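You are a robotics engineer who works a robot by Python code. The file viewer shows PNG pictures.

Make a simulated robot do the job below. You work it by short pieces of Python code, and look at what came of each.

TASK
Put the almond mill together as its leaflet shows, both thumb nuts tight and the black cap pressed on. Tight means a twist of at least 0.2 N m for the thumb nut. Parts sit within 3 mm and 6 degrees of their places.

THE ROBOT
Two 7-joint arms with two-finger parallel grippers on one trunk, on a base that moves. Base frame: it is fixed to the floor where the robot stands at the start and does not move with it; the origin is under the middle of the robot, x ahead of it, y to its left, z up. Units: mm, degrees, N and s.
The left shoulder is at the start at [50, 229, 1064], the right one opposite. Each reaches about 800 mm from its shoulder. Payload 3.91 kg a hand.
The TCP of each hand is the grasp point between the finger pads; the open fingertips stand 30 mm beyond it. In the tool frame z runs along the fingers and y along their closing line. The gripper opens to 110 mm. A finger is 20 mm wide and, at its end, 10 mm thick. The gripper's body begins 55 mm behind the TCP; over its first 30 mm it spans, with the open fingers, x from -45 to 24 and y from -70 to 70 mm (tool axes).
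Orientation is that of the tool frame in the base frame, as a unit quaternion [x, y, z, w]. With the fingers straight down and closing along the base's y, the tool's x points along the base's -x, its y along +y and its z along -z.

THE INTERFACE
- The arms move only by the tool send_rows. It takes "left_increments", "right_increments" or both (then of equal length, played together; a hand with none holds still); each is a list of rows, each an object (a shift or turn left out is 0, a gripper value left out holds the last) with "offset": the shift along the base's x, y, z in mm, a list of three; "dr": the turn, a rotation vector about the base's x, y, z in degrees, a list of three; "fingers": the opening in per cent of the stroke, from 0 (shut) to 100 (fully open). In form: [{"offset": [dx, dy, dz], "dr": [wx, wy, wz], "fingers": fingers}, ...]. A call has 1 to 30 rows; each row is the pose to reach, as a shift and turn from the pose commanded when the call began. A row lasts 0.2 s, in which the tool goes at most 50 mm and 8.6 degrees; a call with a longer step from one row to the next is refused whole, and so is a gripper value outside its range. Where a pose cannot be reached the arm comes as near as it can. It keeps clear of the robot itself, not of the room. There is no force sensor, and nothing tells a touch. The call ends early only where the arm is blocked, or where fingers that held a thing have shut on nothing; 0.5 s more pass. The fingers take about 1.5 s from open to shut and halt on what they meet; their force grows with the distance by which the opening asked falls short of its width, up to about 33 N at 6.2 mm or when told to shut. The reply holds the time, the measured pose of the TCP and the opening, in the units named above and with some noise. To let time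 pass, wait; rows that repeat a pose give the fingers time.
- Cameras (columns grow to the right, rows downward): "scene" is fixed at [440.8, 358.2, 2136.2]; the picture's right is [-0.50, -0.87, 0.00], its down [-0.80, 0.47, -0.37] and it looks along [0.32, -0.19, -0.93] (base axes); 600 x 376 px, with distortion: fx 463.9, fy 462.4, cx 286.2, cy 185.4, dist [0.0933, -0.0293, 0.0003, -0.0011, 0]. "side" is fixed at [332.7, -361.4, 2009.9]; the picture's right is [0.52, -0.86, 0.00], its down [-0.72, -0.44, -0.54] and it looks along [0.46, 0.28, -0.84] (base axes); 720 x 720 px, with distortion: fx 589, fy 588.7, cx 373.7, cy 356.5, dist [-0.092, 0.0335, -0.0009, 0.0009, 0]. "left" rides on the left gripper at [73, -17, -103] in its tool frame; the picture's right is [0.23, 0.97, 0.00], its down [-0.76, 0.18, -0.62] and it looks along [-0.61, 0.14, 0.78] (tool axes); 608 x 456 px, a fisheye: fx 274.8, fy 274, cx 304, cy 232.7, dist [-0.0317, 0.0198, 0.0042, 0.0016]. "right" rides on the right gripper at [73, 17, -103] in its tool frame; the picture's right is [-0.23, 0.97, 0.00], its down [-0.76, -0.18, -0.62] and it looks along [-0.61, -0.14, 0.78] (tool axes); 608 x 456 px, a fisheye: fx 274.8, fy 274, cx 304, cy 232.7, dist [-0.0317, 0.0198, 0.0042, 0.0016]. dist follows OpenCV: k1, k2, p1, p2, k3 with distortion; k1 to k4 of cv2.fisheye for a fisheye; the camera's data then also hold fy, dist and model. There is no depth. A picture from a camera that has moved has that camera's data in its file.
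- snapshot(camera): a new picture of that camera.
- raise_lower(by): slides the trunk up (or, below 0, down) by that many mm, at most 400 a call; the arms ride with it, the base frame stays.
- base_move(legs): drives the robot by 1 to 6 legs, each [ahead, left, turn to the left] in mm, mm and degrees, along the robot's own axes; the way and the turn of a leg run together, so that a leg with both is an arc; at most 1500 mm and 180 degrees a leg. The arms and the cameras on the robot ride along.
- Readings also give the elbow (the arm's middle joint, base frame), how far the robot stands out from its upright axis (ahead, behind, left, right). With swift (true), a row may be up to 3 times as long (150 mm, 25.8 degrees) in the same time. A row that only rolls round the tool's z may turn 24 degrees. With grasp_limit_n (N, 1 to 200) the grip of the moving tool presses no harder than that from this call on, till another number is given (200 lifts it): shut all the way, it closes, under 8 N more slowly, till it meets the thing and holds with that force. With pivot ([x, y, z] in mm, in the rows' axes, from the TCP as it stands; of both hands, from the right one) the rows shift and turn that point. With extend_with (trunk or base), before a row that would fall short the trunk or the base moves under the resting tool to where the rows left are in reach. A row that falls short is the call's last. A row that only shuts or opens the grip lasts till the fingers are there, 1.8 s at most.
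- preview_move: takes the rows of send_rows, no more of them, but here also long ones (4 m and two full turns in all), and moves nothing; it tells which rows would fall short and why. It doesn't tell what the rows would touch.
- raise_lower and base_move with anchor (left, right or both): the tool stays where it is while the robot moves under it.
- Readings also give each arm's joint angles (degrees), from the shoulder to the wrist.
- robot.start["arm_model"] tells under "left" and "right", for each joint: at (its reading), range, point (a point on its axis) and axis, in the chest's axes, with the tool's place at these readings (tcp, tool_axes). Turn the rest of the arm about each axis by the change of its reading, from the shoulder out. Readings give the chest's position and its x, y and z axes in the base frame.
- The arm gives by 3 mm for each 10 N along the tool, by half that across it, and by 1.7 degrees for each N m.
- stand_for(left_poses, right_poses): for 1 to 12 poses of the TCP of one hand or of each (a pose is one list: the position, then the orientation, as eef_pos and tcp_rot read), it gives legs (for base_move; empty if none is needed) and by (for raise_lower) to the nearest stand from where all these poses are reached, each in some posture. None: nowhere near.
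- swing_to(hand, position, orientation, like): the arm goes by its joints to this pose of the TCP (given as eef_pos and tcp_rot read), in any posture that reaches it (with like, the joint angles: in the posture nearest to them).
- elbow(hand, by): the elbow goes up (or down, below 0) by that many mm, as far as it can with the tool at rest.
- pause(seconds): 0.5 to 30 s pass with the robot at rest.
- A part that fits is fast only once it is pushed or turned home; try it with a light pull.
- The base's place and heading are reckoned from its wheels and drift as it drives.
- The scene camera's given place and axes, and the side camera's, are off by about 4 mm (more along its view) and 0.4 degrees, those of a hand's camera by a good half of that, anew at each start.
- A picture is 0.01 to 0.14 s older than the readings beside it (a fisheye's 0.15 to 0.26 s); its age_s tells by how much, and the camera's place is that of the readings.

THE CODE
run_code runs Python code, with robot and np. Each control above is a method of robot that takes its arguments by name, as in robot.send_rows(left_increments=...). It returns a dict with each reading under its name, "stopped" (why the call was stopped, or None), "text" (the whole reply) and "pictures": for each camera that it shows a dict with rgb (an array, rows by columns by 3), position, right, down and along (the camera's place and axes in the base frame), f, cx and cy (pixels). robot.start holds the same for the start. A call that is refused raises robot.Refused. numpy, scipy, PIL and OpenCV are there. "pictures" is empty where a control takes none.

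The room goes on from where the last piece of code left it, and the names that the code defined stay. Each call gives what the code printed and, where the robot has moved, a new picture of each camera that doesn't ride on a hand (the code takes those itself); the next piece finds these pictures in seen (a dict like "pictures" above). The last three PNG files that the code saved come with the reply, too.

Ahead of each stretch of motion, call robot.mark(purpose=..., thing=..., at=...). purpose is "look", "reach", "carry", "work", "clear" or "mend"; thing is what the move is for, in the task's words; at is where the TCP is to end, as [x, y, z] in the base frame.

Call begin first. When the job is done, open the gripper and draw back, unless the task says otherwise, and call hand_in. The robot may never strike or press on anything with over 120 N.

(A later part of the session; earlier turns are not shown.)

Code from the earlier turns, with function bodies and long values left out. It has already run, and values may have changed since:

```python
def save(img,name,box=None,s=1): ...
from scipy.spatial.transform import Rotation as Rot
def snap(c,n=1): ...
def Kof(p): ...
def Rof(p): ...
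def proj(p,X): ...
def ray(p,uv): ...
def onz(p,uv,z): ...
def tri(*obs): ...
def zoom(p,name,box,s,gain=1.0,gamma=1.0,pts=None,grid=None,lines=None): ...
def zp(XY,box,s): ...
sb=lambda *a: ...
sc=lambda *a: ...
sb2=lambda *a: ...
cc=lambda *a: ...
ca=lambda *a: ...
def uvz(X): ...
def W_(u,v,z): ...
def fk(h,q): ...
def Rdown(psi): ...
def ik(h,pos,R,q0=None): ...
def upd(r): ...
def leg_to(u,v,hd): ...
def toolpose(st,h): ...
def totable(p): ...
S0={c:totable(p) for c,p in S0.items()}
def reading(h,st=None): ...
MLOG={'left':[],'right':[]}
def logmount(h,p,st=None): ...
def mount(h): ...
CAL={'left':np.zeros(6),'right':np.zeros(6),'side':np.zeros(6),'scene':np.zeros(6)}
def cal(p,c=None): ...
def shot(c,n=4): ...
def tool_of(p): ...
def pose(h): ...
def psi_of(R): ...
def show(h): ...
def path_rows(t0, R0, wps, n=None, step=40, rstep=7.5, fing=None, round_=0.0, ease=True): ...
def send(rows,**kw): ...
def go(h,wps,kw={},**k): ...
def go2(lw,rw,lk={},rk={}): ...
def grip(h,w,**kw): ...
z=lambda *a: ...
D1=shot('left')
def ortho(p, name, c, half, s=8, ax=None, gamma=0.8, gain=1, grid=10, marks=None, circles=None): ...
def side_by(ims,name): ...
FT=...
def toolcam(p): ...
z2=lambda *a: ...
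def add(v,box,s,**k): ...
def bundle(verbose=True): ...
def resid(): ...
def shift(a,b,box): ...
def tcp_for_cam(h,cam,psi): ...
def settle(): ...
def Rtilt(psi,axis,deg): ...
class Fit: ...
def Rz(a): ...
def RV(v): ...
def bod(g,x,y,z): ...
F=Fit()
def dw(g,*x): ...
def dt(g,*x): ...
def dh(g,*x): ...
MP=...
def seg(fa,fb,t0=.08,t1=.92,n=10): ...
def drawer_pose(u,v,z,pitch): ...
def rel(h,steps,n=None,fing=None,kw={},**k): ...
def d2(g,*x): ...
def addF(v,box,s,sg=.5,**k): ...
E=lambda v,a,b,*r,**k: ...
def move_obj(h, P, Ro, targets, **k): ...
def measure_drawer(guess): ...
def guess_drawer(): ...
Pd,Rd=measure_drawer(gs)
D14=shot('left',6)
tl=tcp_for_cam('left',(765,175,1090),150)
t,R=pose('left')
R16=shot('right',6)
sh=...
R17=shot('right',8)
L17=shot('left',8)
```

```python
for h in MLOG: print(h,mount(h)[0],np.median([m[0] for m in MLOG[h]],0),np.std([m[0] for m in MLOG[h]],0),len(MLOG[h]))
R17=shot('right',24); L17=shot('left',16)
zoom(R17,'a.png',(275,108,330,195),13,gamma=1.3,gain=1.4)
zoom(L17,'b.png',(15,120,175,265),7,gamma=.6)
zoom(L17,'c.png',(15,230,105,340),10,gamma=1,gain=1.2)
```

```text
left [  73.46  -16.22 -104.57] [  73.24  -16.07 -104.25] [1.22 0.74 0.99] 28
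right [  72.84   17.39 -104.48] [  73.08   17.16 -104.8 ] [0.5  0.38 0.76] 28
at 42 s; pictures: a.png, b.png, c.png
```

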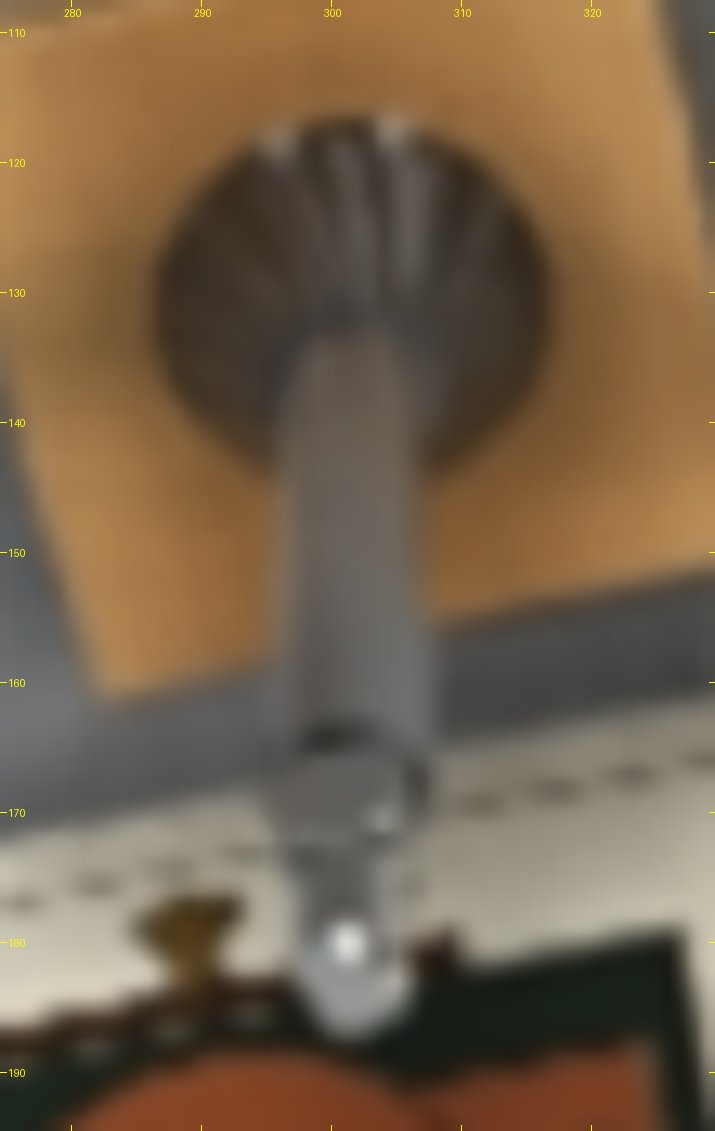

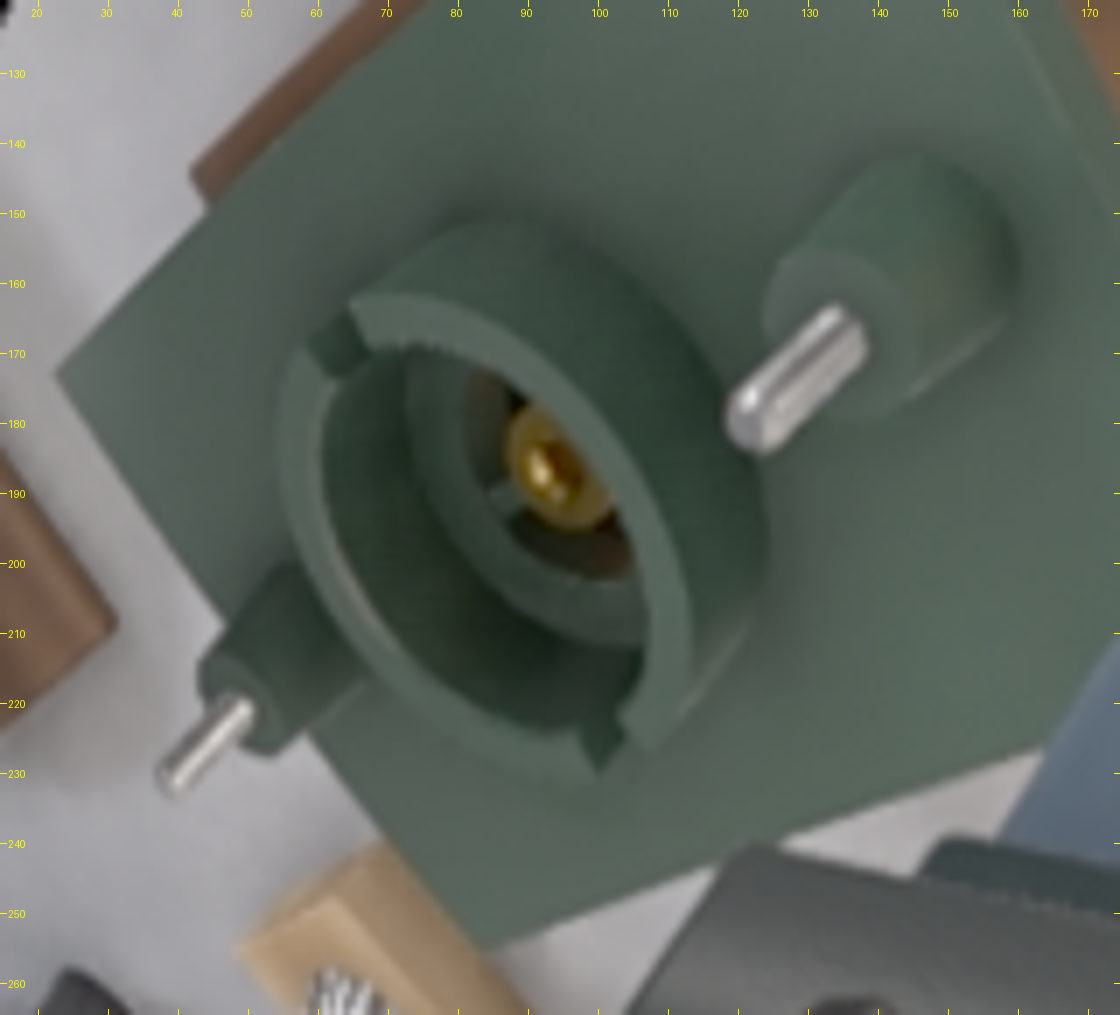

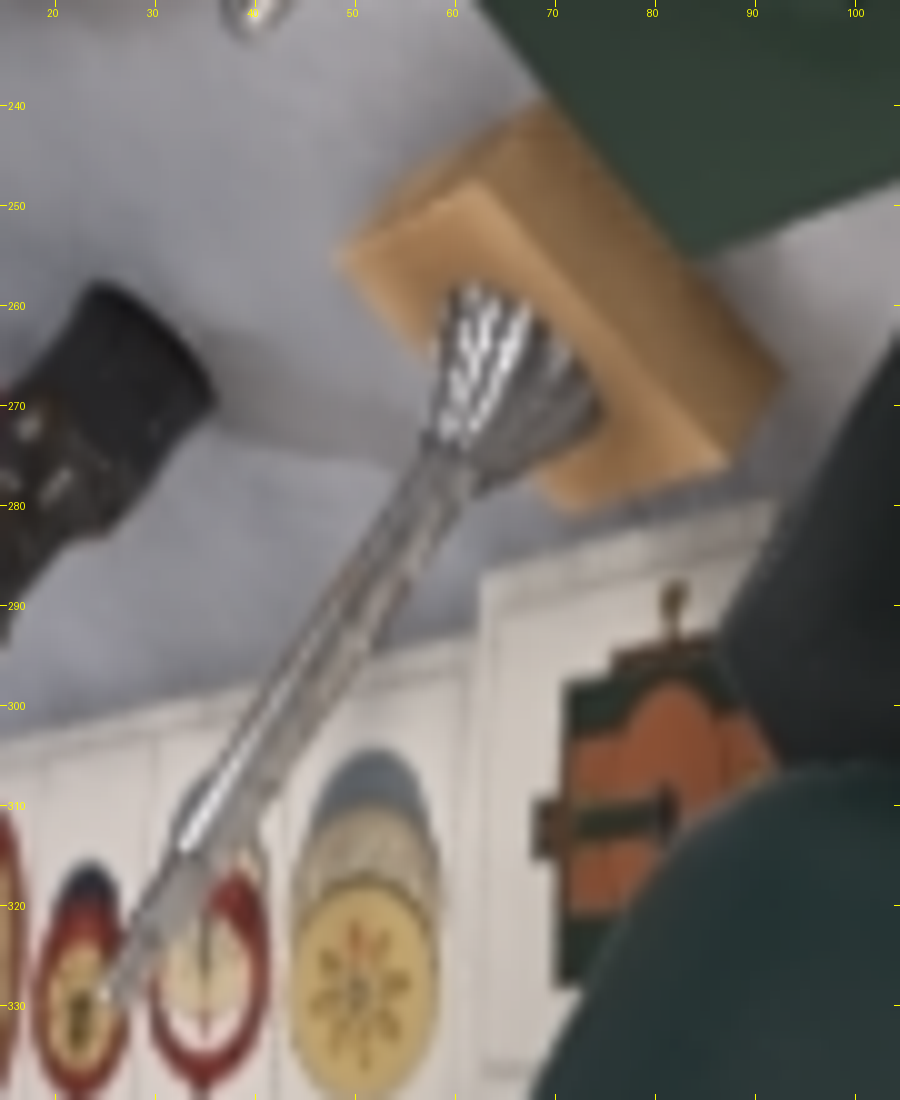

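```python
MT={'left':(np.array([73.2,-16.2,-104.4]),mount('left')[1]),'right':(np.array([72.9,17.3,-104.6]),mount('right')[1])}
mount=lambda h: MT[h]
for h,p in [('left',D1),('right',S0['right'])]:
    q=dict(p); q['pos0']=MT[h][0]; q['R0']=MT[h][1]; F.view('t'+h,q,sp=.4,sr=.03)
F.par(fd=(2,2),fw=(10,.4),fz=(30,.3))
def fing_pt(h,w,sx,sy,uv): F.pt('t'+h,lambda g:np.array([sx*g.fw,sy*(w/2+g.fd),g.fz]),uv,.5,'finger')
for uv,(sx,sy) in zip(FT['left'],[(1,-1),(-1,-1),(1,1),(-1,1)]): fing_pt('left',110,sx,sy,uv)
for uv,(sx,sy) in zip(FT['right'],[(1,-1),(-1,-1),(1,1),(-1,1)]): fing_pt('right',110.2,sx,sy,uv)
for xy,(sx,sy) in zip([(364,336),(705,407),(673,496)],[(1,-1),(1,1),(-1,1)]): fing_pt('left',60.3,sx,sy,zp(xy,(130,50),3))
for xy,(sx,sy) in zip([(283,615),(331,762),(665,533)],[(1,-1),(-1,-1),(1,1)]): fing_pt('right',40.5,sx,sy,zp(xy,(200,60),5))
F.view('r17',R17,sp=1,sr=.15); F.view('l17',L17,sp=1,sr=.15)
def circ(cen,rad,a0=0,a1=360,n=24,axes=None):
    a=np.radians(np.linspace(a0,a1,n)); U=np.c_[np.cos(a),np.sin(a),0*a]
    return lambda g,c: cen(g)+rad(g)*(U if axes is None else U@axes(g).T)
def sil(fa,fb,rad,side,t0=0.,t1=1.,n=8):
    tt=np.linspace(t0,t1,n)[:,None]
    def fn(g,c):
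        a,b=fa(g),fb(g); d=(b-a)/np.linalg.norm(b-a); e=c-a; e=e-d*(e@d); D=np.linalg.norm(e); e=e/D; r=rad(g); k=r/D
        return a*(1-tt)+b*tt+r*(k*e+side*np.sqrt(1-k*k)*np.cross(d,e))
    return fn
F.par(blk=([882,-242,0],5),bw=(28,3),bh=(20,4),rc=(15,2),zt=(140,6),hc=(20,4),ro=(30,3),ri=(24,3),sv=(66,2),hs=(38,4),hb=(22,4),rb=(9,2),rs=(3,.3))
blk=lambda g,x,y,z: np.r_[g.blk[:2],g.body[2]]+Rz(g.blk[2])@np.array([x,y,z])
MP.update(bFR=lambda g:blk(g,-g.bw,-g.bw,g.bh),bFL=lambda g:blk(g,-g.bw,g.bw,g.bh),bBL=lambda g:blk(g,g.bw,g.bw,g.bh),bBR=lambda g:blk(g,g.bw,-g.bw,g.bh),bBL0=lambda g:blk(g,g.bw,g.bw,0),stop=lambda g:blk(g,0,0,g.zt),
 sL=lambda g:bod(g,0,g.sv,g.H+g.hs),sR=lambda g:bod(g,0,-g.sv,g.H+g.hs),sL0=lambda g:bod(g,0,g.sv,g.H+g.hb),sR0=lambda g:bod(g,0,-g.sv,g.H+g.hb),col=lambda g:bod(g,0,0,g.H+g.hc),col0=lambda g:bod(g,0,0,g.H))
addF('r17',(200,60),5,bFR=(337,263),bFL=(616,195),bBL=(676,451),bBR=(416,510)); addF('r17',(275,108),13,.8,stop=(351,985))
addF('l17',(15,230),10,bFR=(332,261),bFL=(477,180),bBL=(735,467),bBR=(570,519),bBL0=(790,373)); addF('l17',(15,230),10,.8,stop=(112,1002))
addF('l17',(15,120),7,FR=(52,373),BR=(482,951),bush=(562,463)); addF('l17',(15,120),7,1,sL=(752,424),sR=(172,780))
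addF('l17',(0,0),2,.7,FL=(278,150),bodyFLbot=(358,126),tabL=(429,225),pastry=(880,167),leafL=(502,476),board=(63,418))
E('l17','FR','FL',.55,.97);E('l17','FR','BR',.03,.38);E('l17','FR','BR',.62,.78);E('l17','BR','BL',.1,.4)
for rg in [0,1.5]:
    if rg: F.search(rg,views=['l17','r17'])
    F.solve()
F.edge('r17',circ(lambda g:blk(g,0,0,g.bh),lambda g:g.rc,50,310,16),.35)
F.edge('l17',circ(MP['col'],lambda g:g.ro,15,165,12),.35);F.edge('l17',circ(MP['col'],lambda g:g.ri,20,160,12),.35);F.edge('l17',circ(MP['col'],lambda g:g.ri,200,340,12),.35)
for k in ['sL','sR']:
    for sd in(-1,1): F.edge('l17',sil(MP[k+'0'],MP[k],lambda g:g.rs,sd,.15,.75,5),.35)
for rg in [3,1.5]: F.search(rg,views=['l17','r17']); F.solve()
F.rep('c_left c_right fd fw body a b w H zb blk bw bh rc zt hc ro ri sv hs rs e_r17 e_l17 e_tleft e_tright'); F.bad(2.5)
F.draw('l17','a.png',(15,120,175,345),5,gamma=.6)
```

```text
cost 334.3 n 1079
cost 342.2 n 1119
cost 491.5 n 1177
cost 355.2 n 1176
  c_left [-1.15 -0.22  2.48 -0.02  0.04  0.01] +- [0.42 0.47 0.75 0.09 0.08 0.07]
  c_right [ 2.2  -1.38  0.08  0.08 -0.33 -0.01] +- [0.47 0.5  0.82 0.1  0.1  0.08]
  fd [1.44] +- [0.23]
  fw [9.9] +- [0.11]
  body [794.98 -12.68 861.87   0.24] +- [0.48 0.43 0.87 0.1 ]
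  a [54.11] +- [0.2]
  b [57.42] +- [0.25]
  w [88.04] +- [0.21]
  H [64.6] +- [0.38]
  zb [64.03] +- [0.68]
  blk [ 882.32 -240.99    1.56] +- [0.8  1.1  0.38]
  bw [29.96] +- [0.21]
  bh [19.84] +- [0.78]
  rc [16.41] +- [0.2]
  zt [141.2] +- [1.03]
  hc [17.53] +- [0.28]
  ro [25.58] +- [0.19]
  ri [25.41] +- [0.15]
  sv [66.03] +- [0.66]
  hs [34.35] +- [0.77]
  rs [2.98] +- [0.07]
  e_r17 [ 0.11  0.46  0.    0.03 -0.03 -0.02] +- [0.88 0.75 0.93 0.12 0.13 0.14]
  e_l17 [ 0.07  0.62 -0.01  0.   -0.01  0.07] +- [0.66 0.57 0.57 0.11 0.1  0.09]
  e_tleft [-0.01 -0.38 -0.17 -0.01 -0.    0.  ] +- [0.32 0.33 0.36 0.03 0.03 0.03]
  e_tright [-0.03  0.14  0.17  0.    0.    0.  ] +- [0.34 0.34 0.37 0.03 0.03 0.03]
  bad l0 FL [-1.04  2.  ]
  bad d1 d5 [0.66 1.39]
  bad r1 d3 [0.14 1.3 ]
  bad sc d1 [1.36 0.41]
  bad d2 d5 [1.12 1.81]
  bad d7 h3 [-0.34 -1.59]
  bad tleft finger [-0.52 -1.23]
  bad l17 FL [-2.15 -0.81]
at 42 s; pictures: a.png
```

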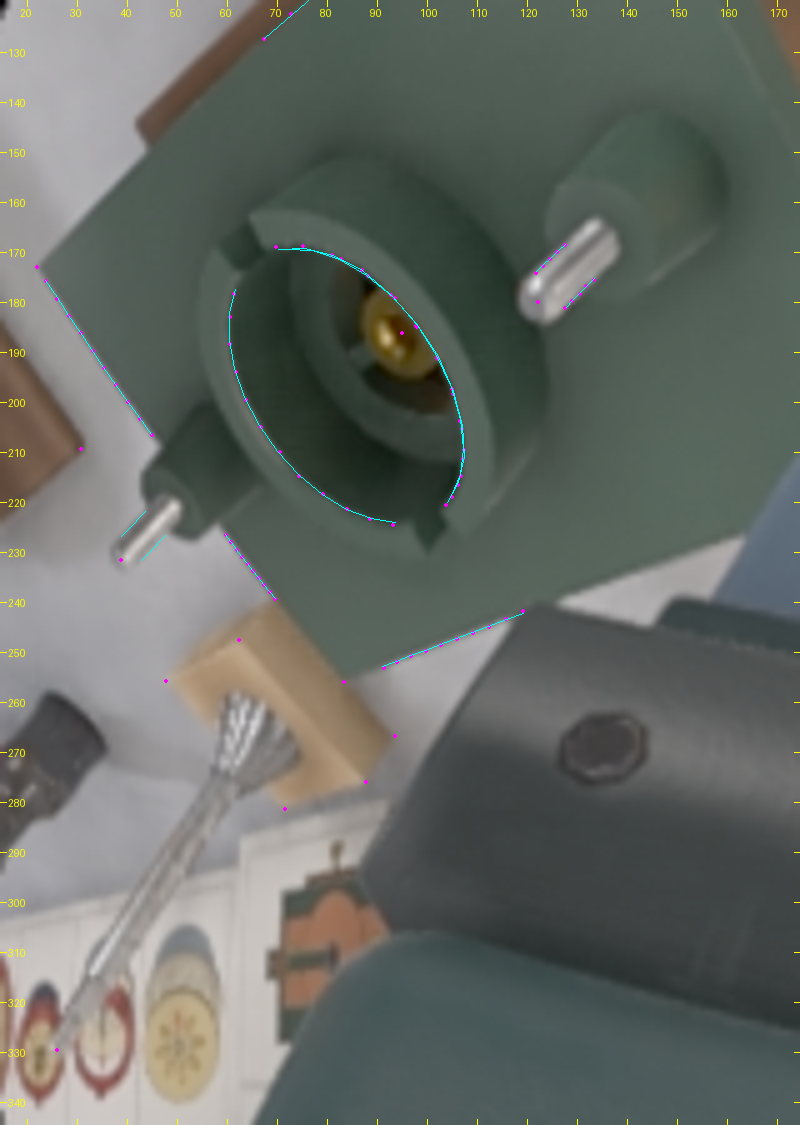

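```python
F.v['ro'][:]=31; F.mu['ro'][:]=31; F.search(1.5,views=['l17']); F.solve(); F.rep('ro ri hc body')
for h in CAL: CAL[h]=F.v['c_'+h].copy()
g=F.g()
r=go('right',[((880,-241,1040),180.5),((882.3,-241,1020),181),((882.3,-241,978),181)],step=22,round_=.4)
settle(); R18=shot('right',12); zoom(R18,'a.png',(250,130,360,290),7,gamma=1,gain=1.3,pts=proj(R18,[blk(g,0,0,zz) for zz in (20,40,100,116,130,141)]))
```

```text
cost 352.5 n 1182
  ro [31.4] +- [0.21]
  ri [25.44] +- [0.14]
  hc [17.49] +- [0.28]
  body [794.99 -12.68 861.88   0.24] +- [0.48 0.43 0.87 0.1 ]
["right joints allow a turn about the tool's z of: [310.0, -40.0]"]
right tcp [ 881.86 -242.56  977.44] psi 180.89 tilt [ 0.17 -0.08] w 40.5 q [100.4, 46.3, -103.7, 95.2, -83.5, 83.2, -132.6] elb [ 669. -452. 1200.]
at 44 s; pictures: scene, side, a.png
```

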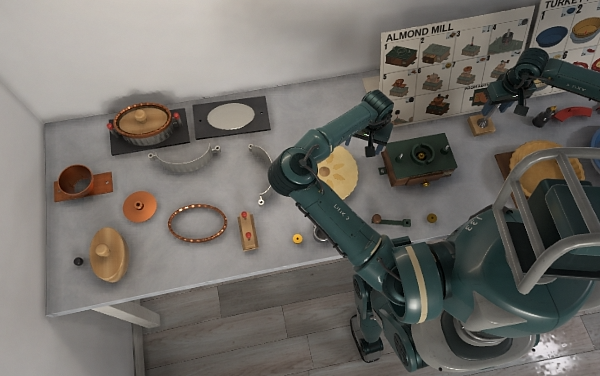

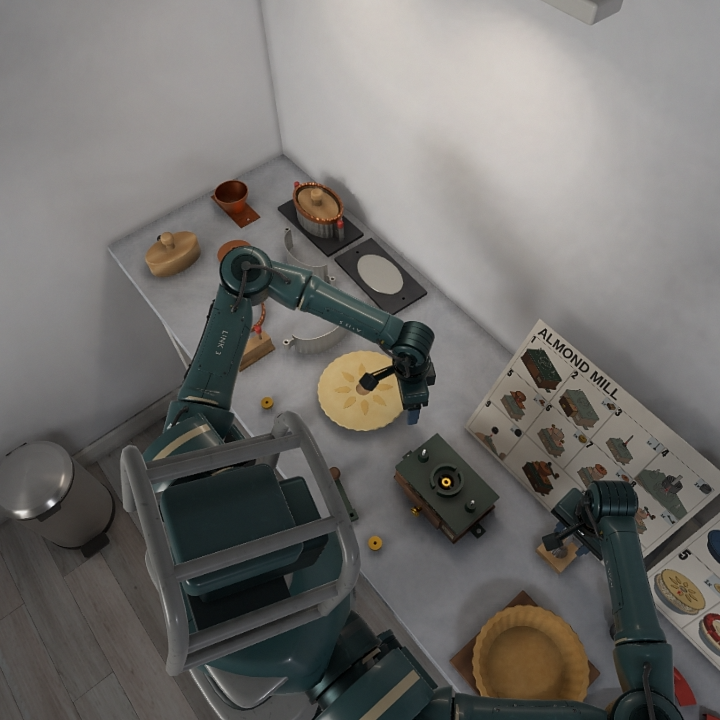

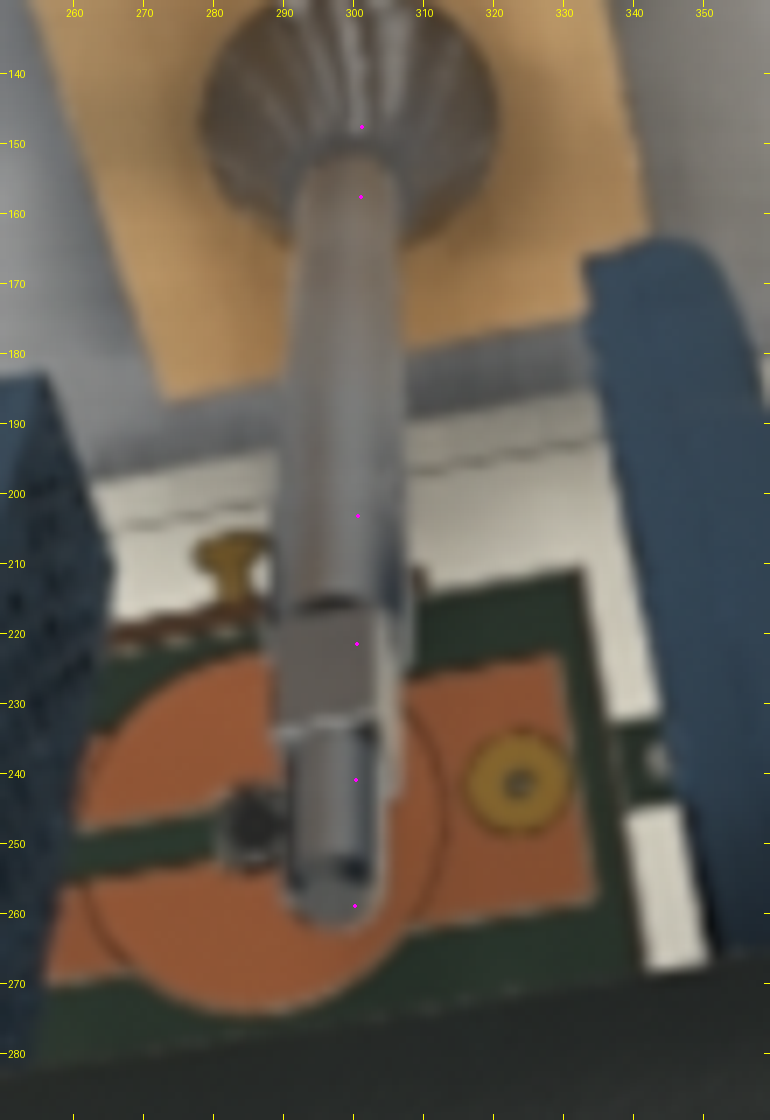

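```python
r=grip('right',0)
R19=shot('right',8)
robot.mark(purpose='carry',thing='shaft with the grinding cone',at=W_(795,-12.7,1022).tolist())
t,R=pose('right')
r=go('right',[(t+[0,0,22],R)],n=4)
L19=shot('left',6)
im1=ortho(cal(R18),None,(882,-242,991),12,s=25,grid=5,gain=1.3); im2=ortho(R19,None,(882,-242,991),12,s=25,grid=5,gain=1.3); side_by([im1,im2],'a.png')
zoom(L19,'b.png',(15,230,105,340),10,gamma=1,gain=1.2)
```

```text
["right joints allow a turn about the tool's z of: [310.0, -40.0]"]
right tcp [ 881.9  -242.65  977.9 ] psi 180.87 tilt [ 0.22 -0.05] w 9.2 q [100.5, 46.4, -103.7, 95.3, -83.5, 83.2, -132.6] elb [ 667. -454. 1199.]
["right joints allow a turn about the tool's z of: [310.0, -40.0]"]
right tcp [ 881.87 -244.02  997.95] psi 180.77 tilt [0.2  0.01] w 9.2 q [102.3, 46.4, -102.4, 95.1, -82.0, 85.7, -132.8] elb [ 665. -452. 1207.]
at 46 s; pictures: scene, side, a.png, b.png
```

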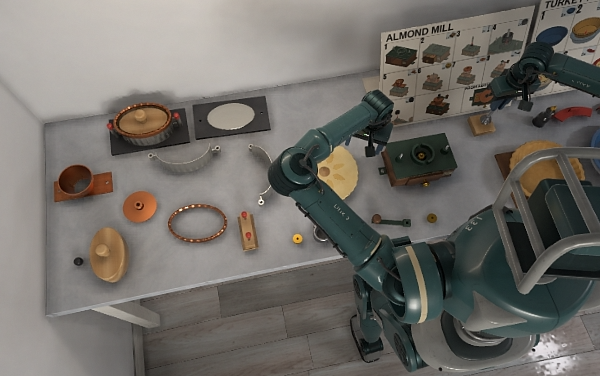

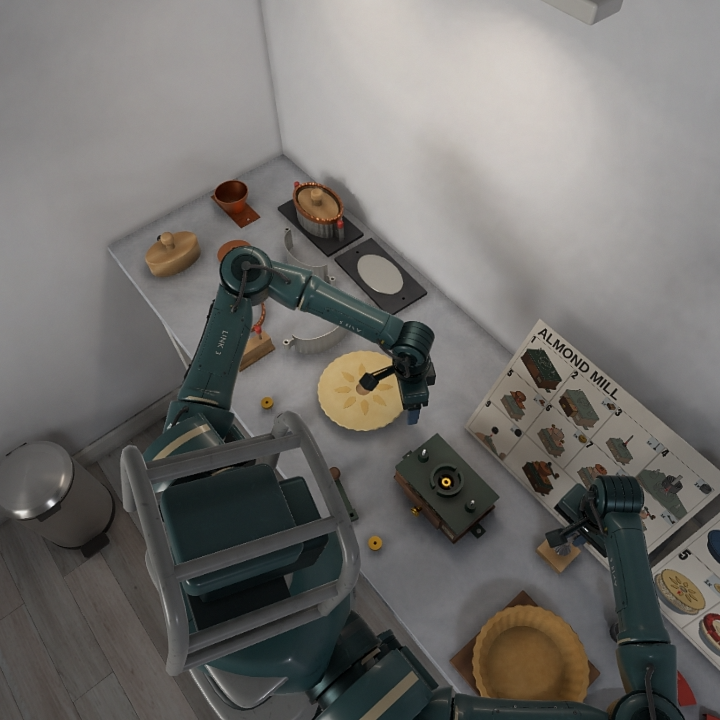

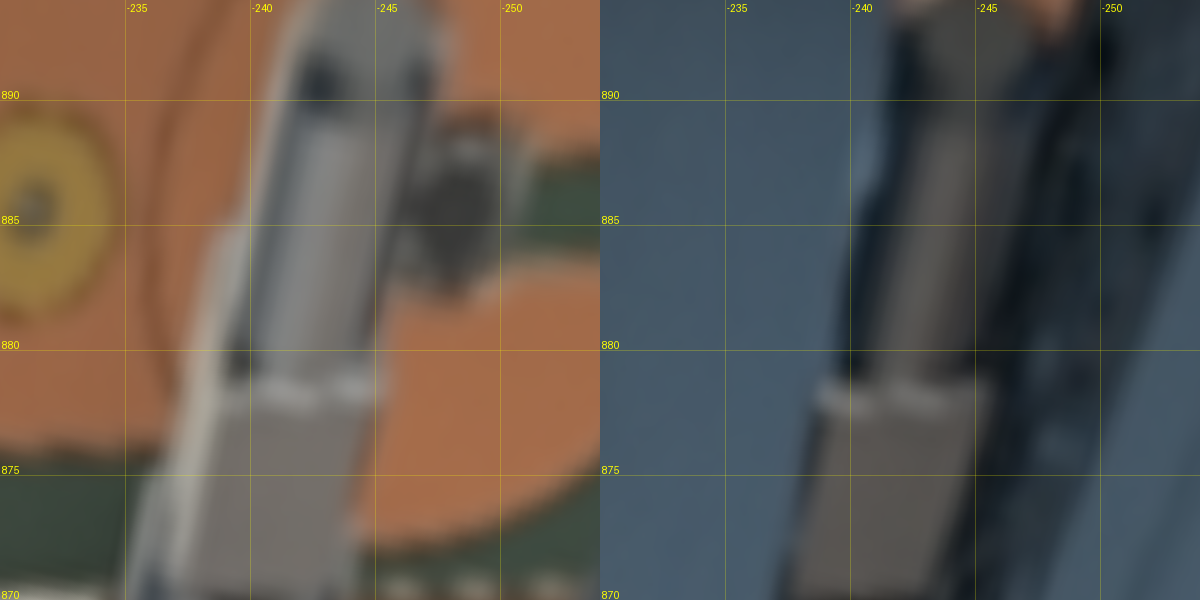

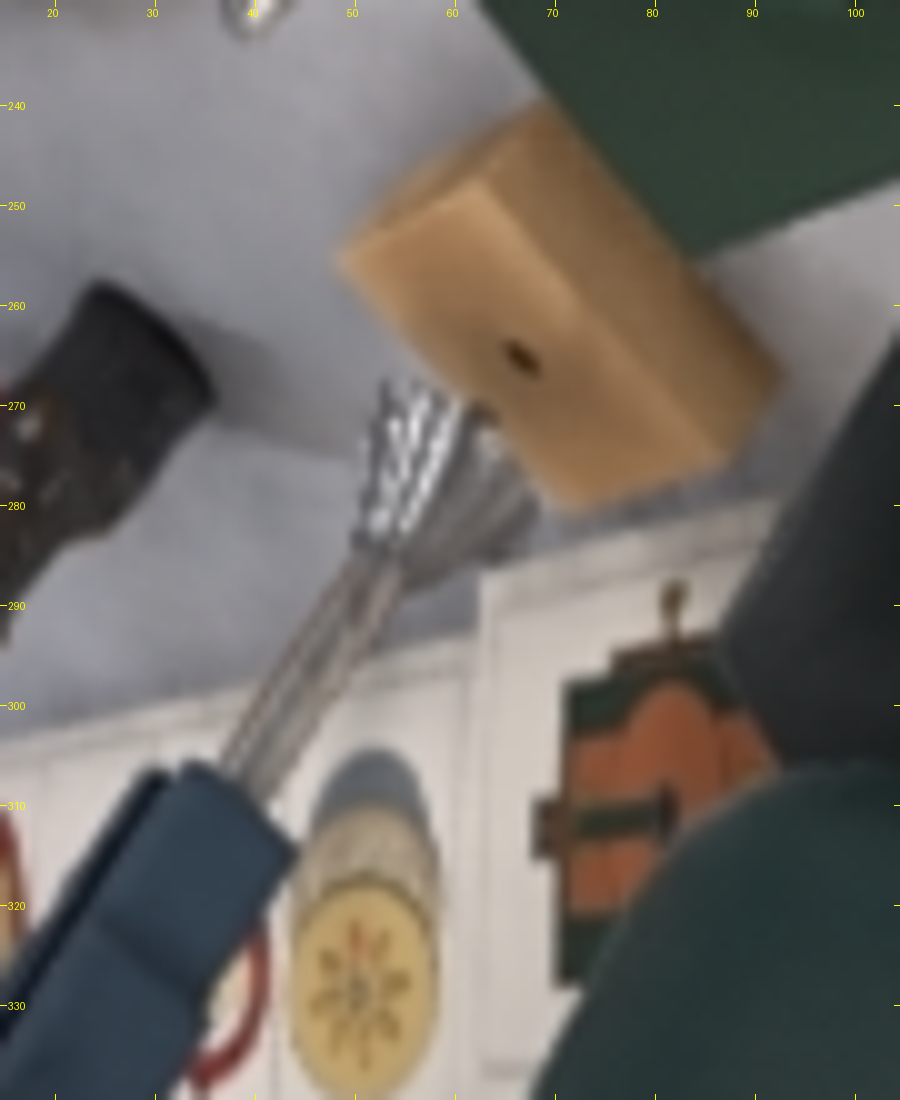

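```python
r=go('right',[((870,-215,1090),180.6),((797,-22,1092),180.2),((795,-12.7,1056),180.2)],round_=.5,step=35)
settle(); R20=shot('right',10); L20=shot('left',10); show('right')
zoom(R20,'a.png',(170,70,440,290),4.5,gamma=.7)
zoom(L20,'b.png',(0,110,175,345),5,gamma=.6)
```

```text
["right joints allow a turn about the tool's z of: [310.0, -70.0]"]
right tcp [ 795.14  -10.84 1057.31] psi 180.41 tilt [-0.16 -0.05] w 9.2 q [109.9, 15.2, -97.7, 97.2, -71.0, 85.6, -99.8] elb [ 729. -304. 1265.]
right tcp [ 795.1   -11.05 1057.51] psi 180.42 tilt [-0.16 -0.05] w 9.2 q [109.9, 15.2, -97.7, 97.2, -71.0, 85.7, -99.8] elb [ 729. -304. 1265.]
at 50 s; pictures: scene, side, a.png, b.png
```

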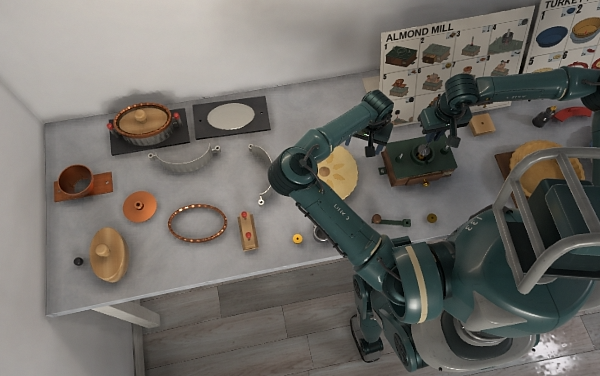

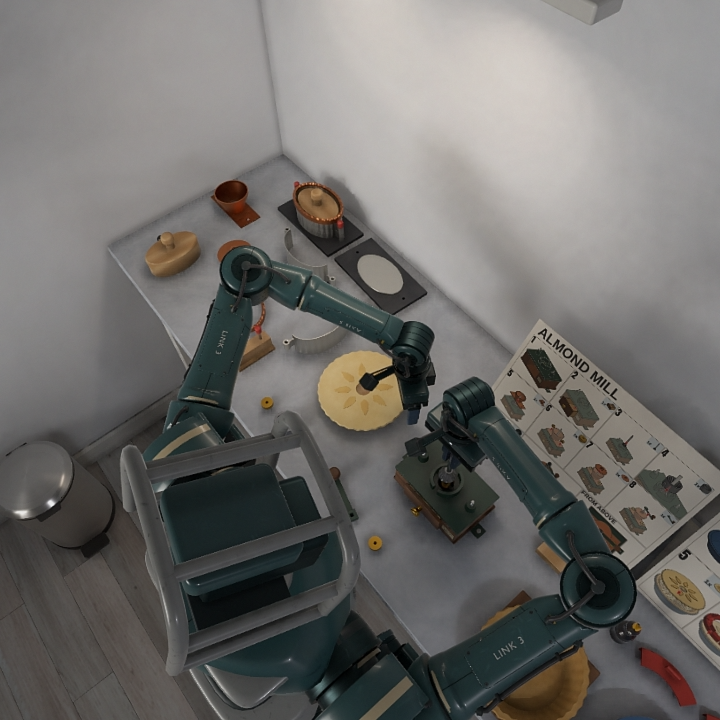

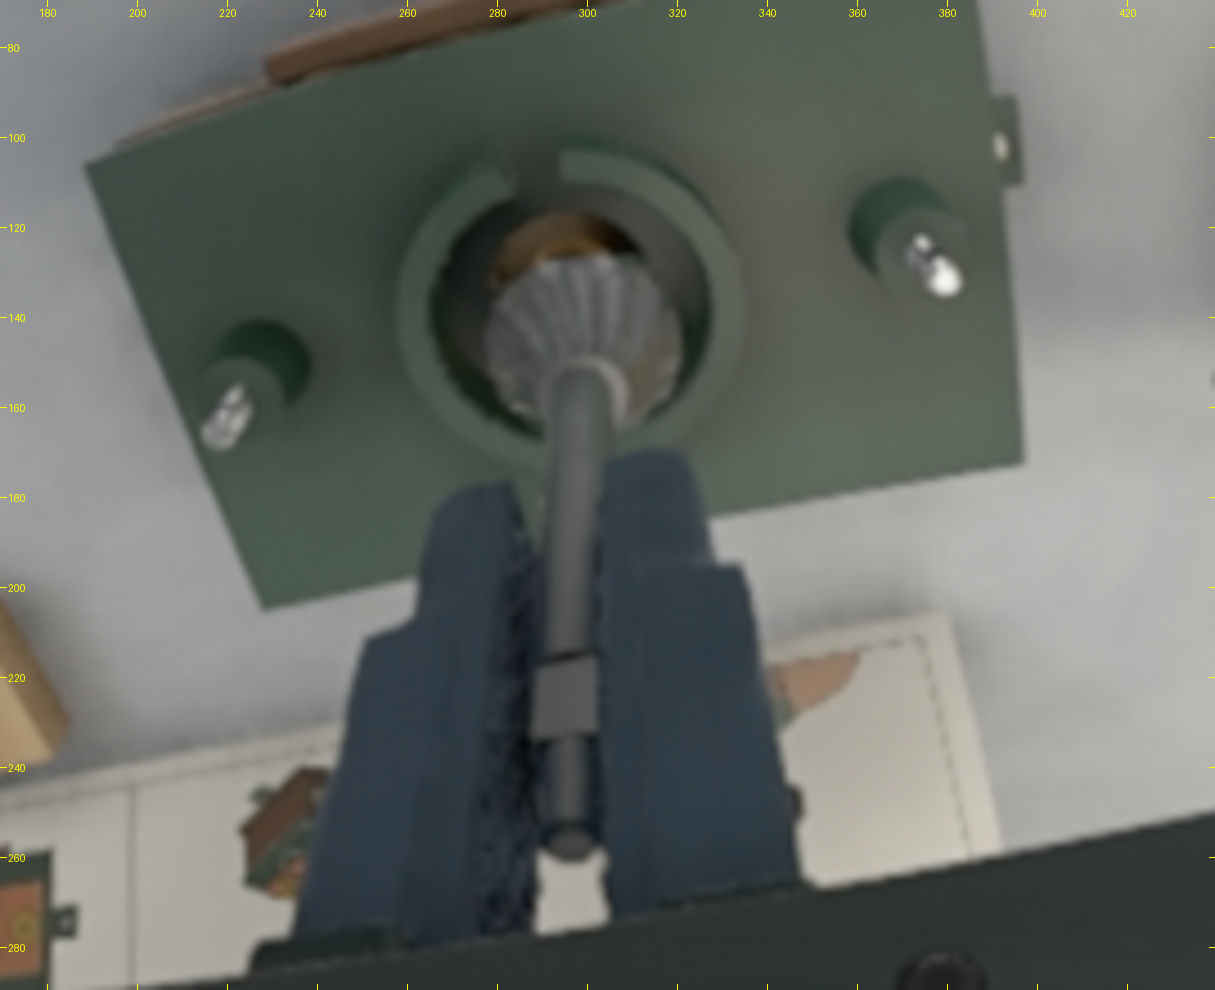

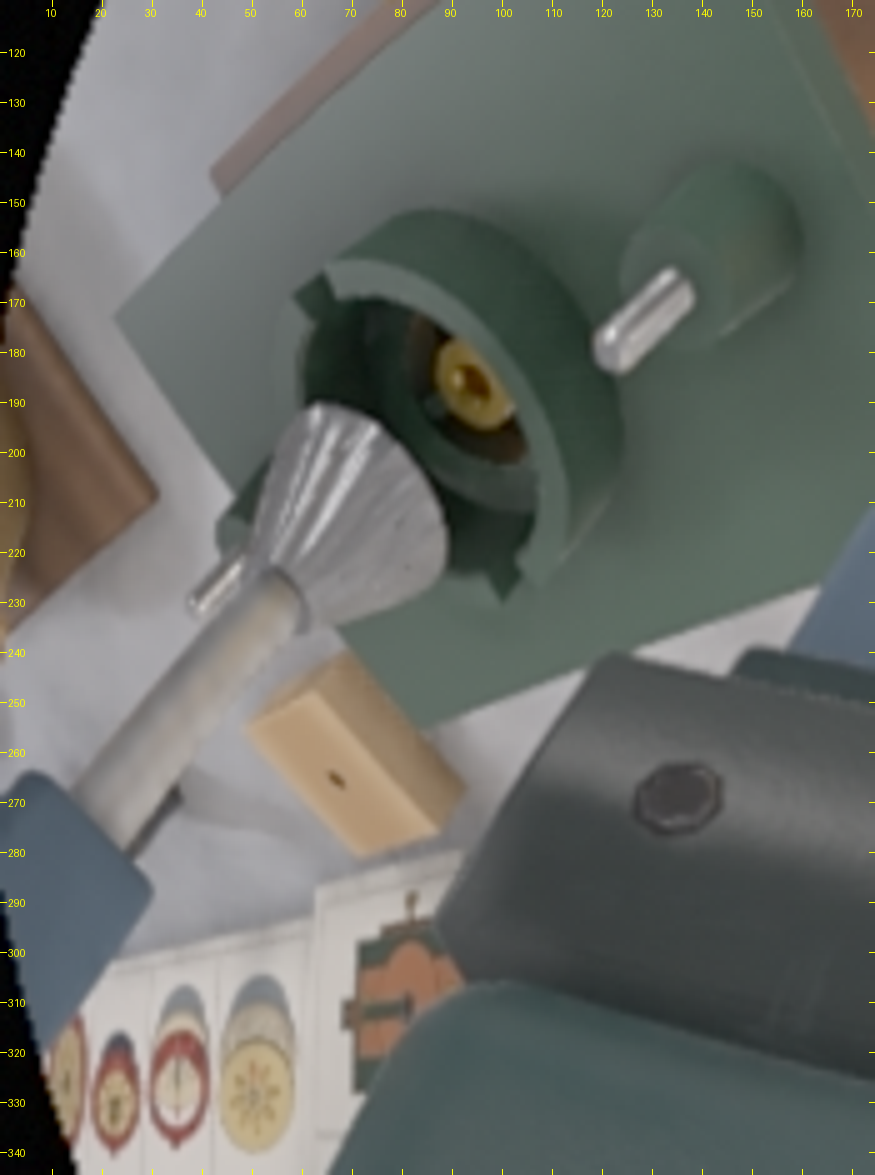

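```python
def newview(n,p,like=None,sp=1,sr=.15,stand=None):
    F.view(n,p,stand,sp=sp,sr=sr)
    if like: F.v['e_'+n]=F.v['e_'+like].copy()
def frame(nm):
    def fw(g,*x):
        v=getattr(g,nm); return v[:3]+RV([v[3],v[4],0])@(Rz(v[5]) if len(v)>5 else np.eye(3))@np.array(x,float)
    def ax(g):
        v=getattr(g,nm); return RV([v[3],v[4],0])
    return fw,ax
newview('r20',R20); newview('l20',L20,'l17')
def plate_r(v): E(v,'FR','BR',.03,.45);E(v,'FR','BR',.7,.97);E(v,'BR','BL',.02,.17);E(v,'BR','BL',.66,.98);E(v,'FL','BL',.5,.97);E(v,'FR','FL',.25,.75)
def plate_l(v): E(v,'FR','FL',.55,.97);E(v,'FR','BR',.03,.33);E(v,'BR','BL',.1,.4)
def ringi(v,*rr):
    for a0,a1 in rr: F.edge(v,circ(MP['col'],lambda g:g.ri,a0,a1,10),.3)
plate_r('r20'); plate_l('l20'); ringi('r20',(60,160),(205,330)); ringi('l20',(20,160)); F.edge('l20',circ(MP['col'],lambda g:g.ro,15,165,12),.35)
addF('r20',(170,70),4.5,.7,sL=(945,279),sR=(221,433))
F.par(rsh=(5,.2))
def shaft_edges(nm,vr,vl,guess):
    F.par(**{nm:(guess,np.array([4,4,4,.7,.7]))}); fw,ax=frame(nm)
    F.edge(vr,circ(lambda g:fw(g,0,0,0),lambda g:g.rc,60,300,20,ax),.3); F.edge(vl,circ(lambda g:fw(g,0,0,0),lambda g:g.rc,10,185,16,ax),.3)
    for sd in(-1,1): F.edge(vl,sil(lambda g:fw(g,0,0,42),lambda g:fw(g,0,0,64),lambda g:g.rsh,sd),.35); F.edge(vr,sil(lambda g:fw(g,0,0,36),lambda g:fw(g,0,0,44),lambda g:g.rsh,sd,n=4),.5)
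    F.pt(vr,lambda g:fw(g,0,0,g.zt-g.bh),zp((572,846),(170,70),4.5),.6,'top'); return fw
fw=shaft_edges('sh1','r20','l20',[795,-11,961.3,0,0])
for rg in [2.5,1.3]: F.search(rg,views=['l20','r20']); F.solve()
F.rep('c_left c_right body H hc ri sv hs sh1 rc e_r20 e_l20'); g=F.g(); print('pin tip',fw(g,0,0,-8),'bush',MP['col0'](g))
side_by([F.draw('r20','a.png',(170,60,410,285),4,gamma=.7),F.draw('l20','a.png',(0,70,175,295),4,gamma=.6)],'a.png')
```

```text
cost 464.6 n 1374
cost 415.2 n 1373
  c_left [-1.11 -0.21  2.41 -0.04  0.03  0.02] +- [0.41 0.45 0.73 0.09 0.08 0.07]
  c_right [ 2.33 -1.31  0.1   0.06 -0.32  0.01] +- [0.44 0.49 0.79 0.09 0.09 0.08]
  body [794.88 -12.97 862.06   0.24] +- [0.43 0.39 0.82 0.09]
  H [64.36] +- [0.37]
  hc [17.36] +- [0.25]
  ri [25.89] +- [0.08]
  sv [65.9] +- [0.37]
  hs [33.76] +- [0.59]
  sh1 [795.43 -10.68 960.24   0.     0.51] +- [0.46 0.42 0.79 0.17 0.21]
  rc [16.69] +- [0.1]
  e_r20 [ 0.18  0.7   1.    0.03 -0.06 -0.04] +- [0.55 0.54 0.56 0.11 0.1  0.09]
  e_l20 [ 0.66  0.89 -0.48 -0.04 -0.03  0.02] +- [0.63 0.57 0.56 0.11 0.1  0.11]
pin tip [795.36 -10.68 952.24] bush [794.88 -12.97 926.42]
at 50 s; pictures: a.png
```

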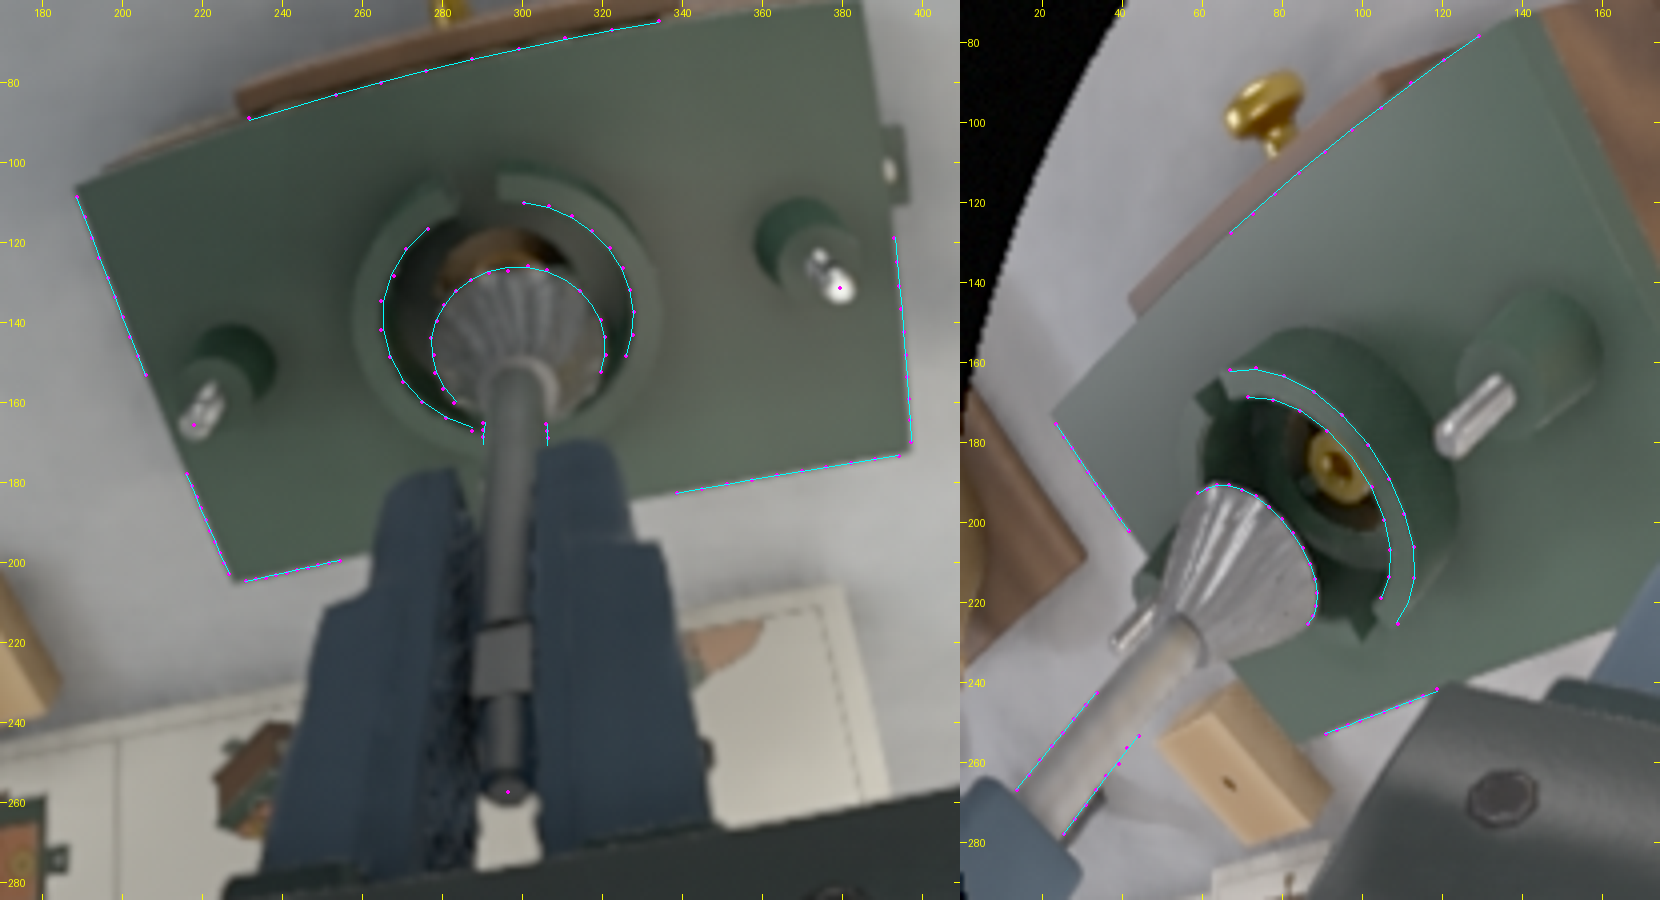

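```python
Rsh=RV([g.sh1[3],g.sh1[4],0]); tA,RA=pose('right')
r=move_obj('right',fw(g,0,0,-8),Rsh,[((794.88,-12.97,930.5),np.eye(3))],n=5)
settle(); t,R=pose('right'); dR=R@RA.T; gs=np.r_[t+dR@(g.sh1[:3]-tA),np.degrees(Rot.from_matrix(dR@Rsh).as_rotvec())[:2]]; print(gs)
R21=shot('right',10); L21=shot('left',10); newview('r21',R21,'r20'); newview('l21',L21,'l20')
E('r21','FR','BR',.03,.45);E('r21','FR','BR',.72,.97);E('r21','BR','BL',.02,.14);E('r21','BR','BL',.72,.98);E('r21','FL','BL',.5,.97);E('r21','FR','FL',.25,.75); plate_l('l21'); ringi('r21',(60,160),(205,320)); F.edge('l21',circ(MP['col'],lambda g:g.ro,15,165,12),.35)
fw=shaft_edges('sh2','r21','l21',gs)
for rg in [2,1.2]: F.search(rg,views=['l21','r21']); F.solve(free=['sh2','e_r21','e_l21'],views=['l21','r21'])
F.rep('sh2 e_r21 e_l21'); g=F.g(); print('pin tip',fw(g,0,0,-8),'bush',MP['col0'](g))
side_by([F.draw('r21','a.png',(170,60,410,285),4,gamma=.7),F.draw('l21','a.png',(0,70,175,295),4,gamma=.6)],'a.png')
```

```text
["right joints allow a turn about the tool's z of: [310.0, -70.0]"]
right tcp [ 792.66  -13.07 1036.51] psi 180.22 tilt [ 0.35 -0.21] w 9.2 q [108.1, 15.8, -99.3, 99.4, -73.7, 83.4, -98.5] elb [ 732. -302. 1256.]
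[793.69 -12.98 939.39  -0.16   0.04]
cost 126.3 n 164
cost 57.4 n 161
  sh2 [794.26 -13.31 938.67  -0.15   0.06] +- [0.17 0.18 0.3  0.16 0.18]
  e_r21 [-0.26  0.86  2.74  0.01 -0.07  0.04] +- [0.38 0.38 0.2  0.09 0.09 0.07]
  e_l21 [ 0.54  0.69 -0.42 -0.02 -0.02  0.01] +- [0.46 0.49 0.39 0.11 0.09 0.11]
pin tip [794.25 -13.33 930.67] bush [794.88 -12.97 926.42]
at 51 s; pictures: scene, side, a.png
```

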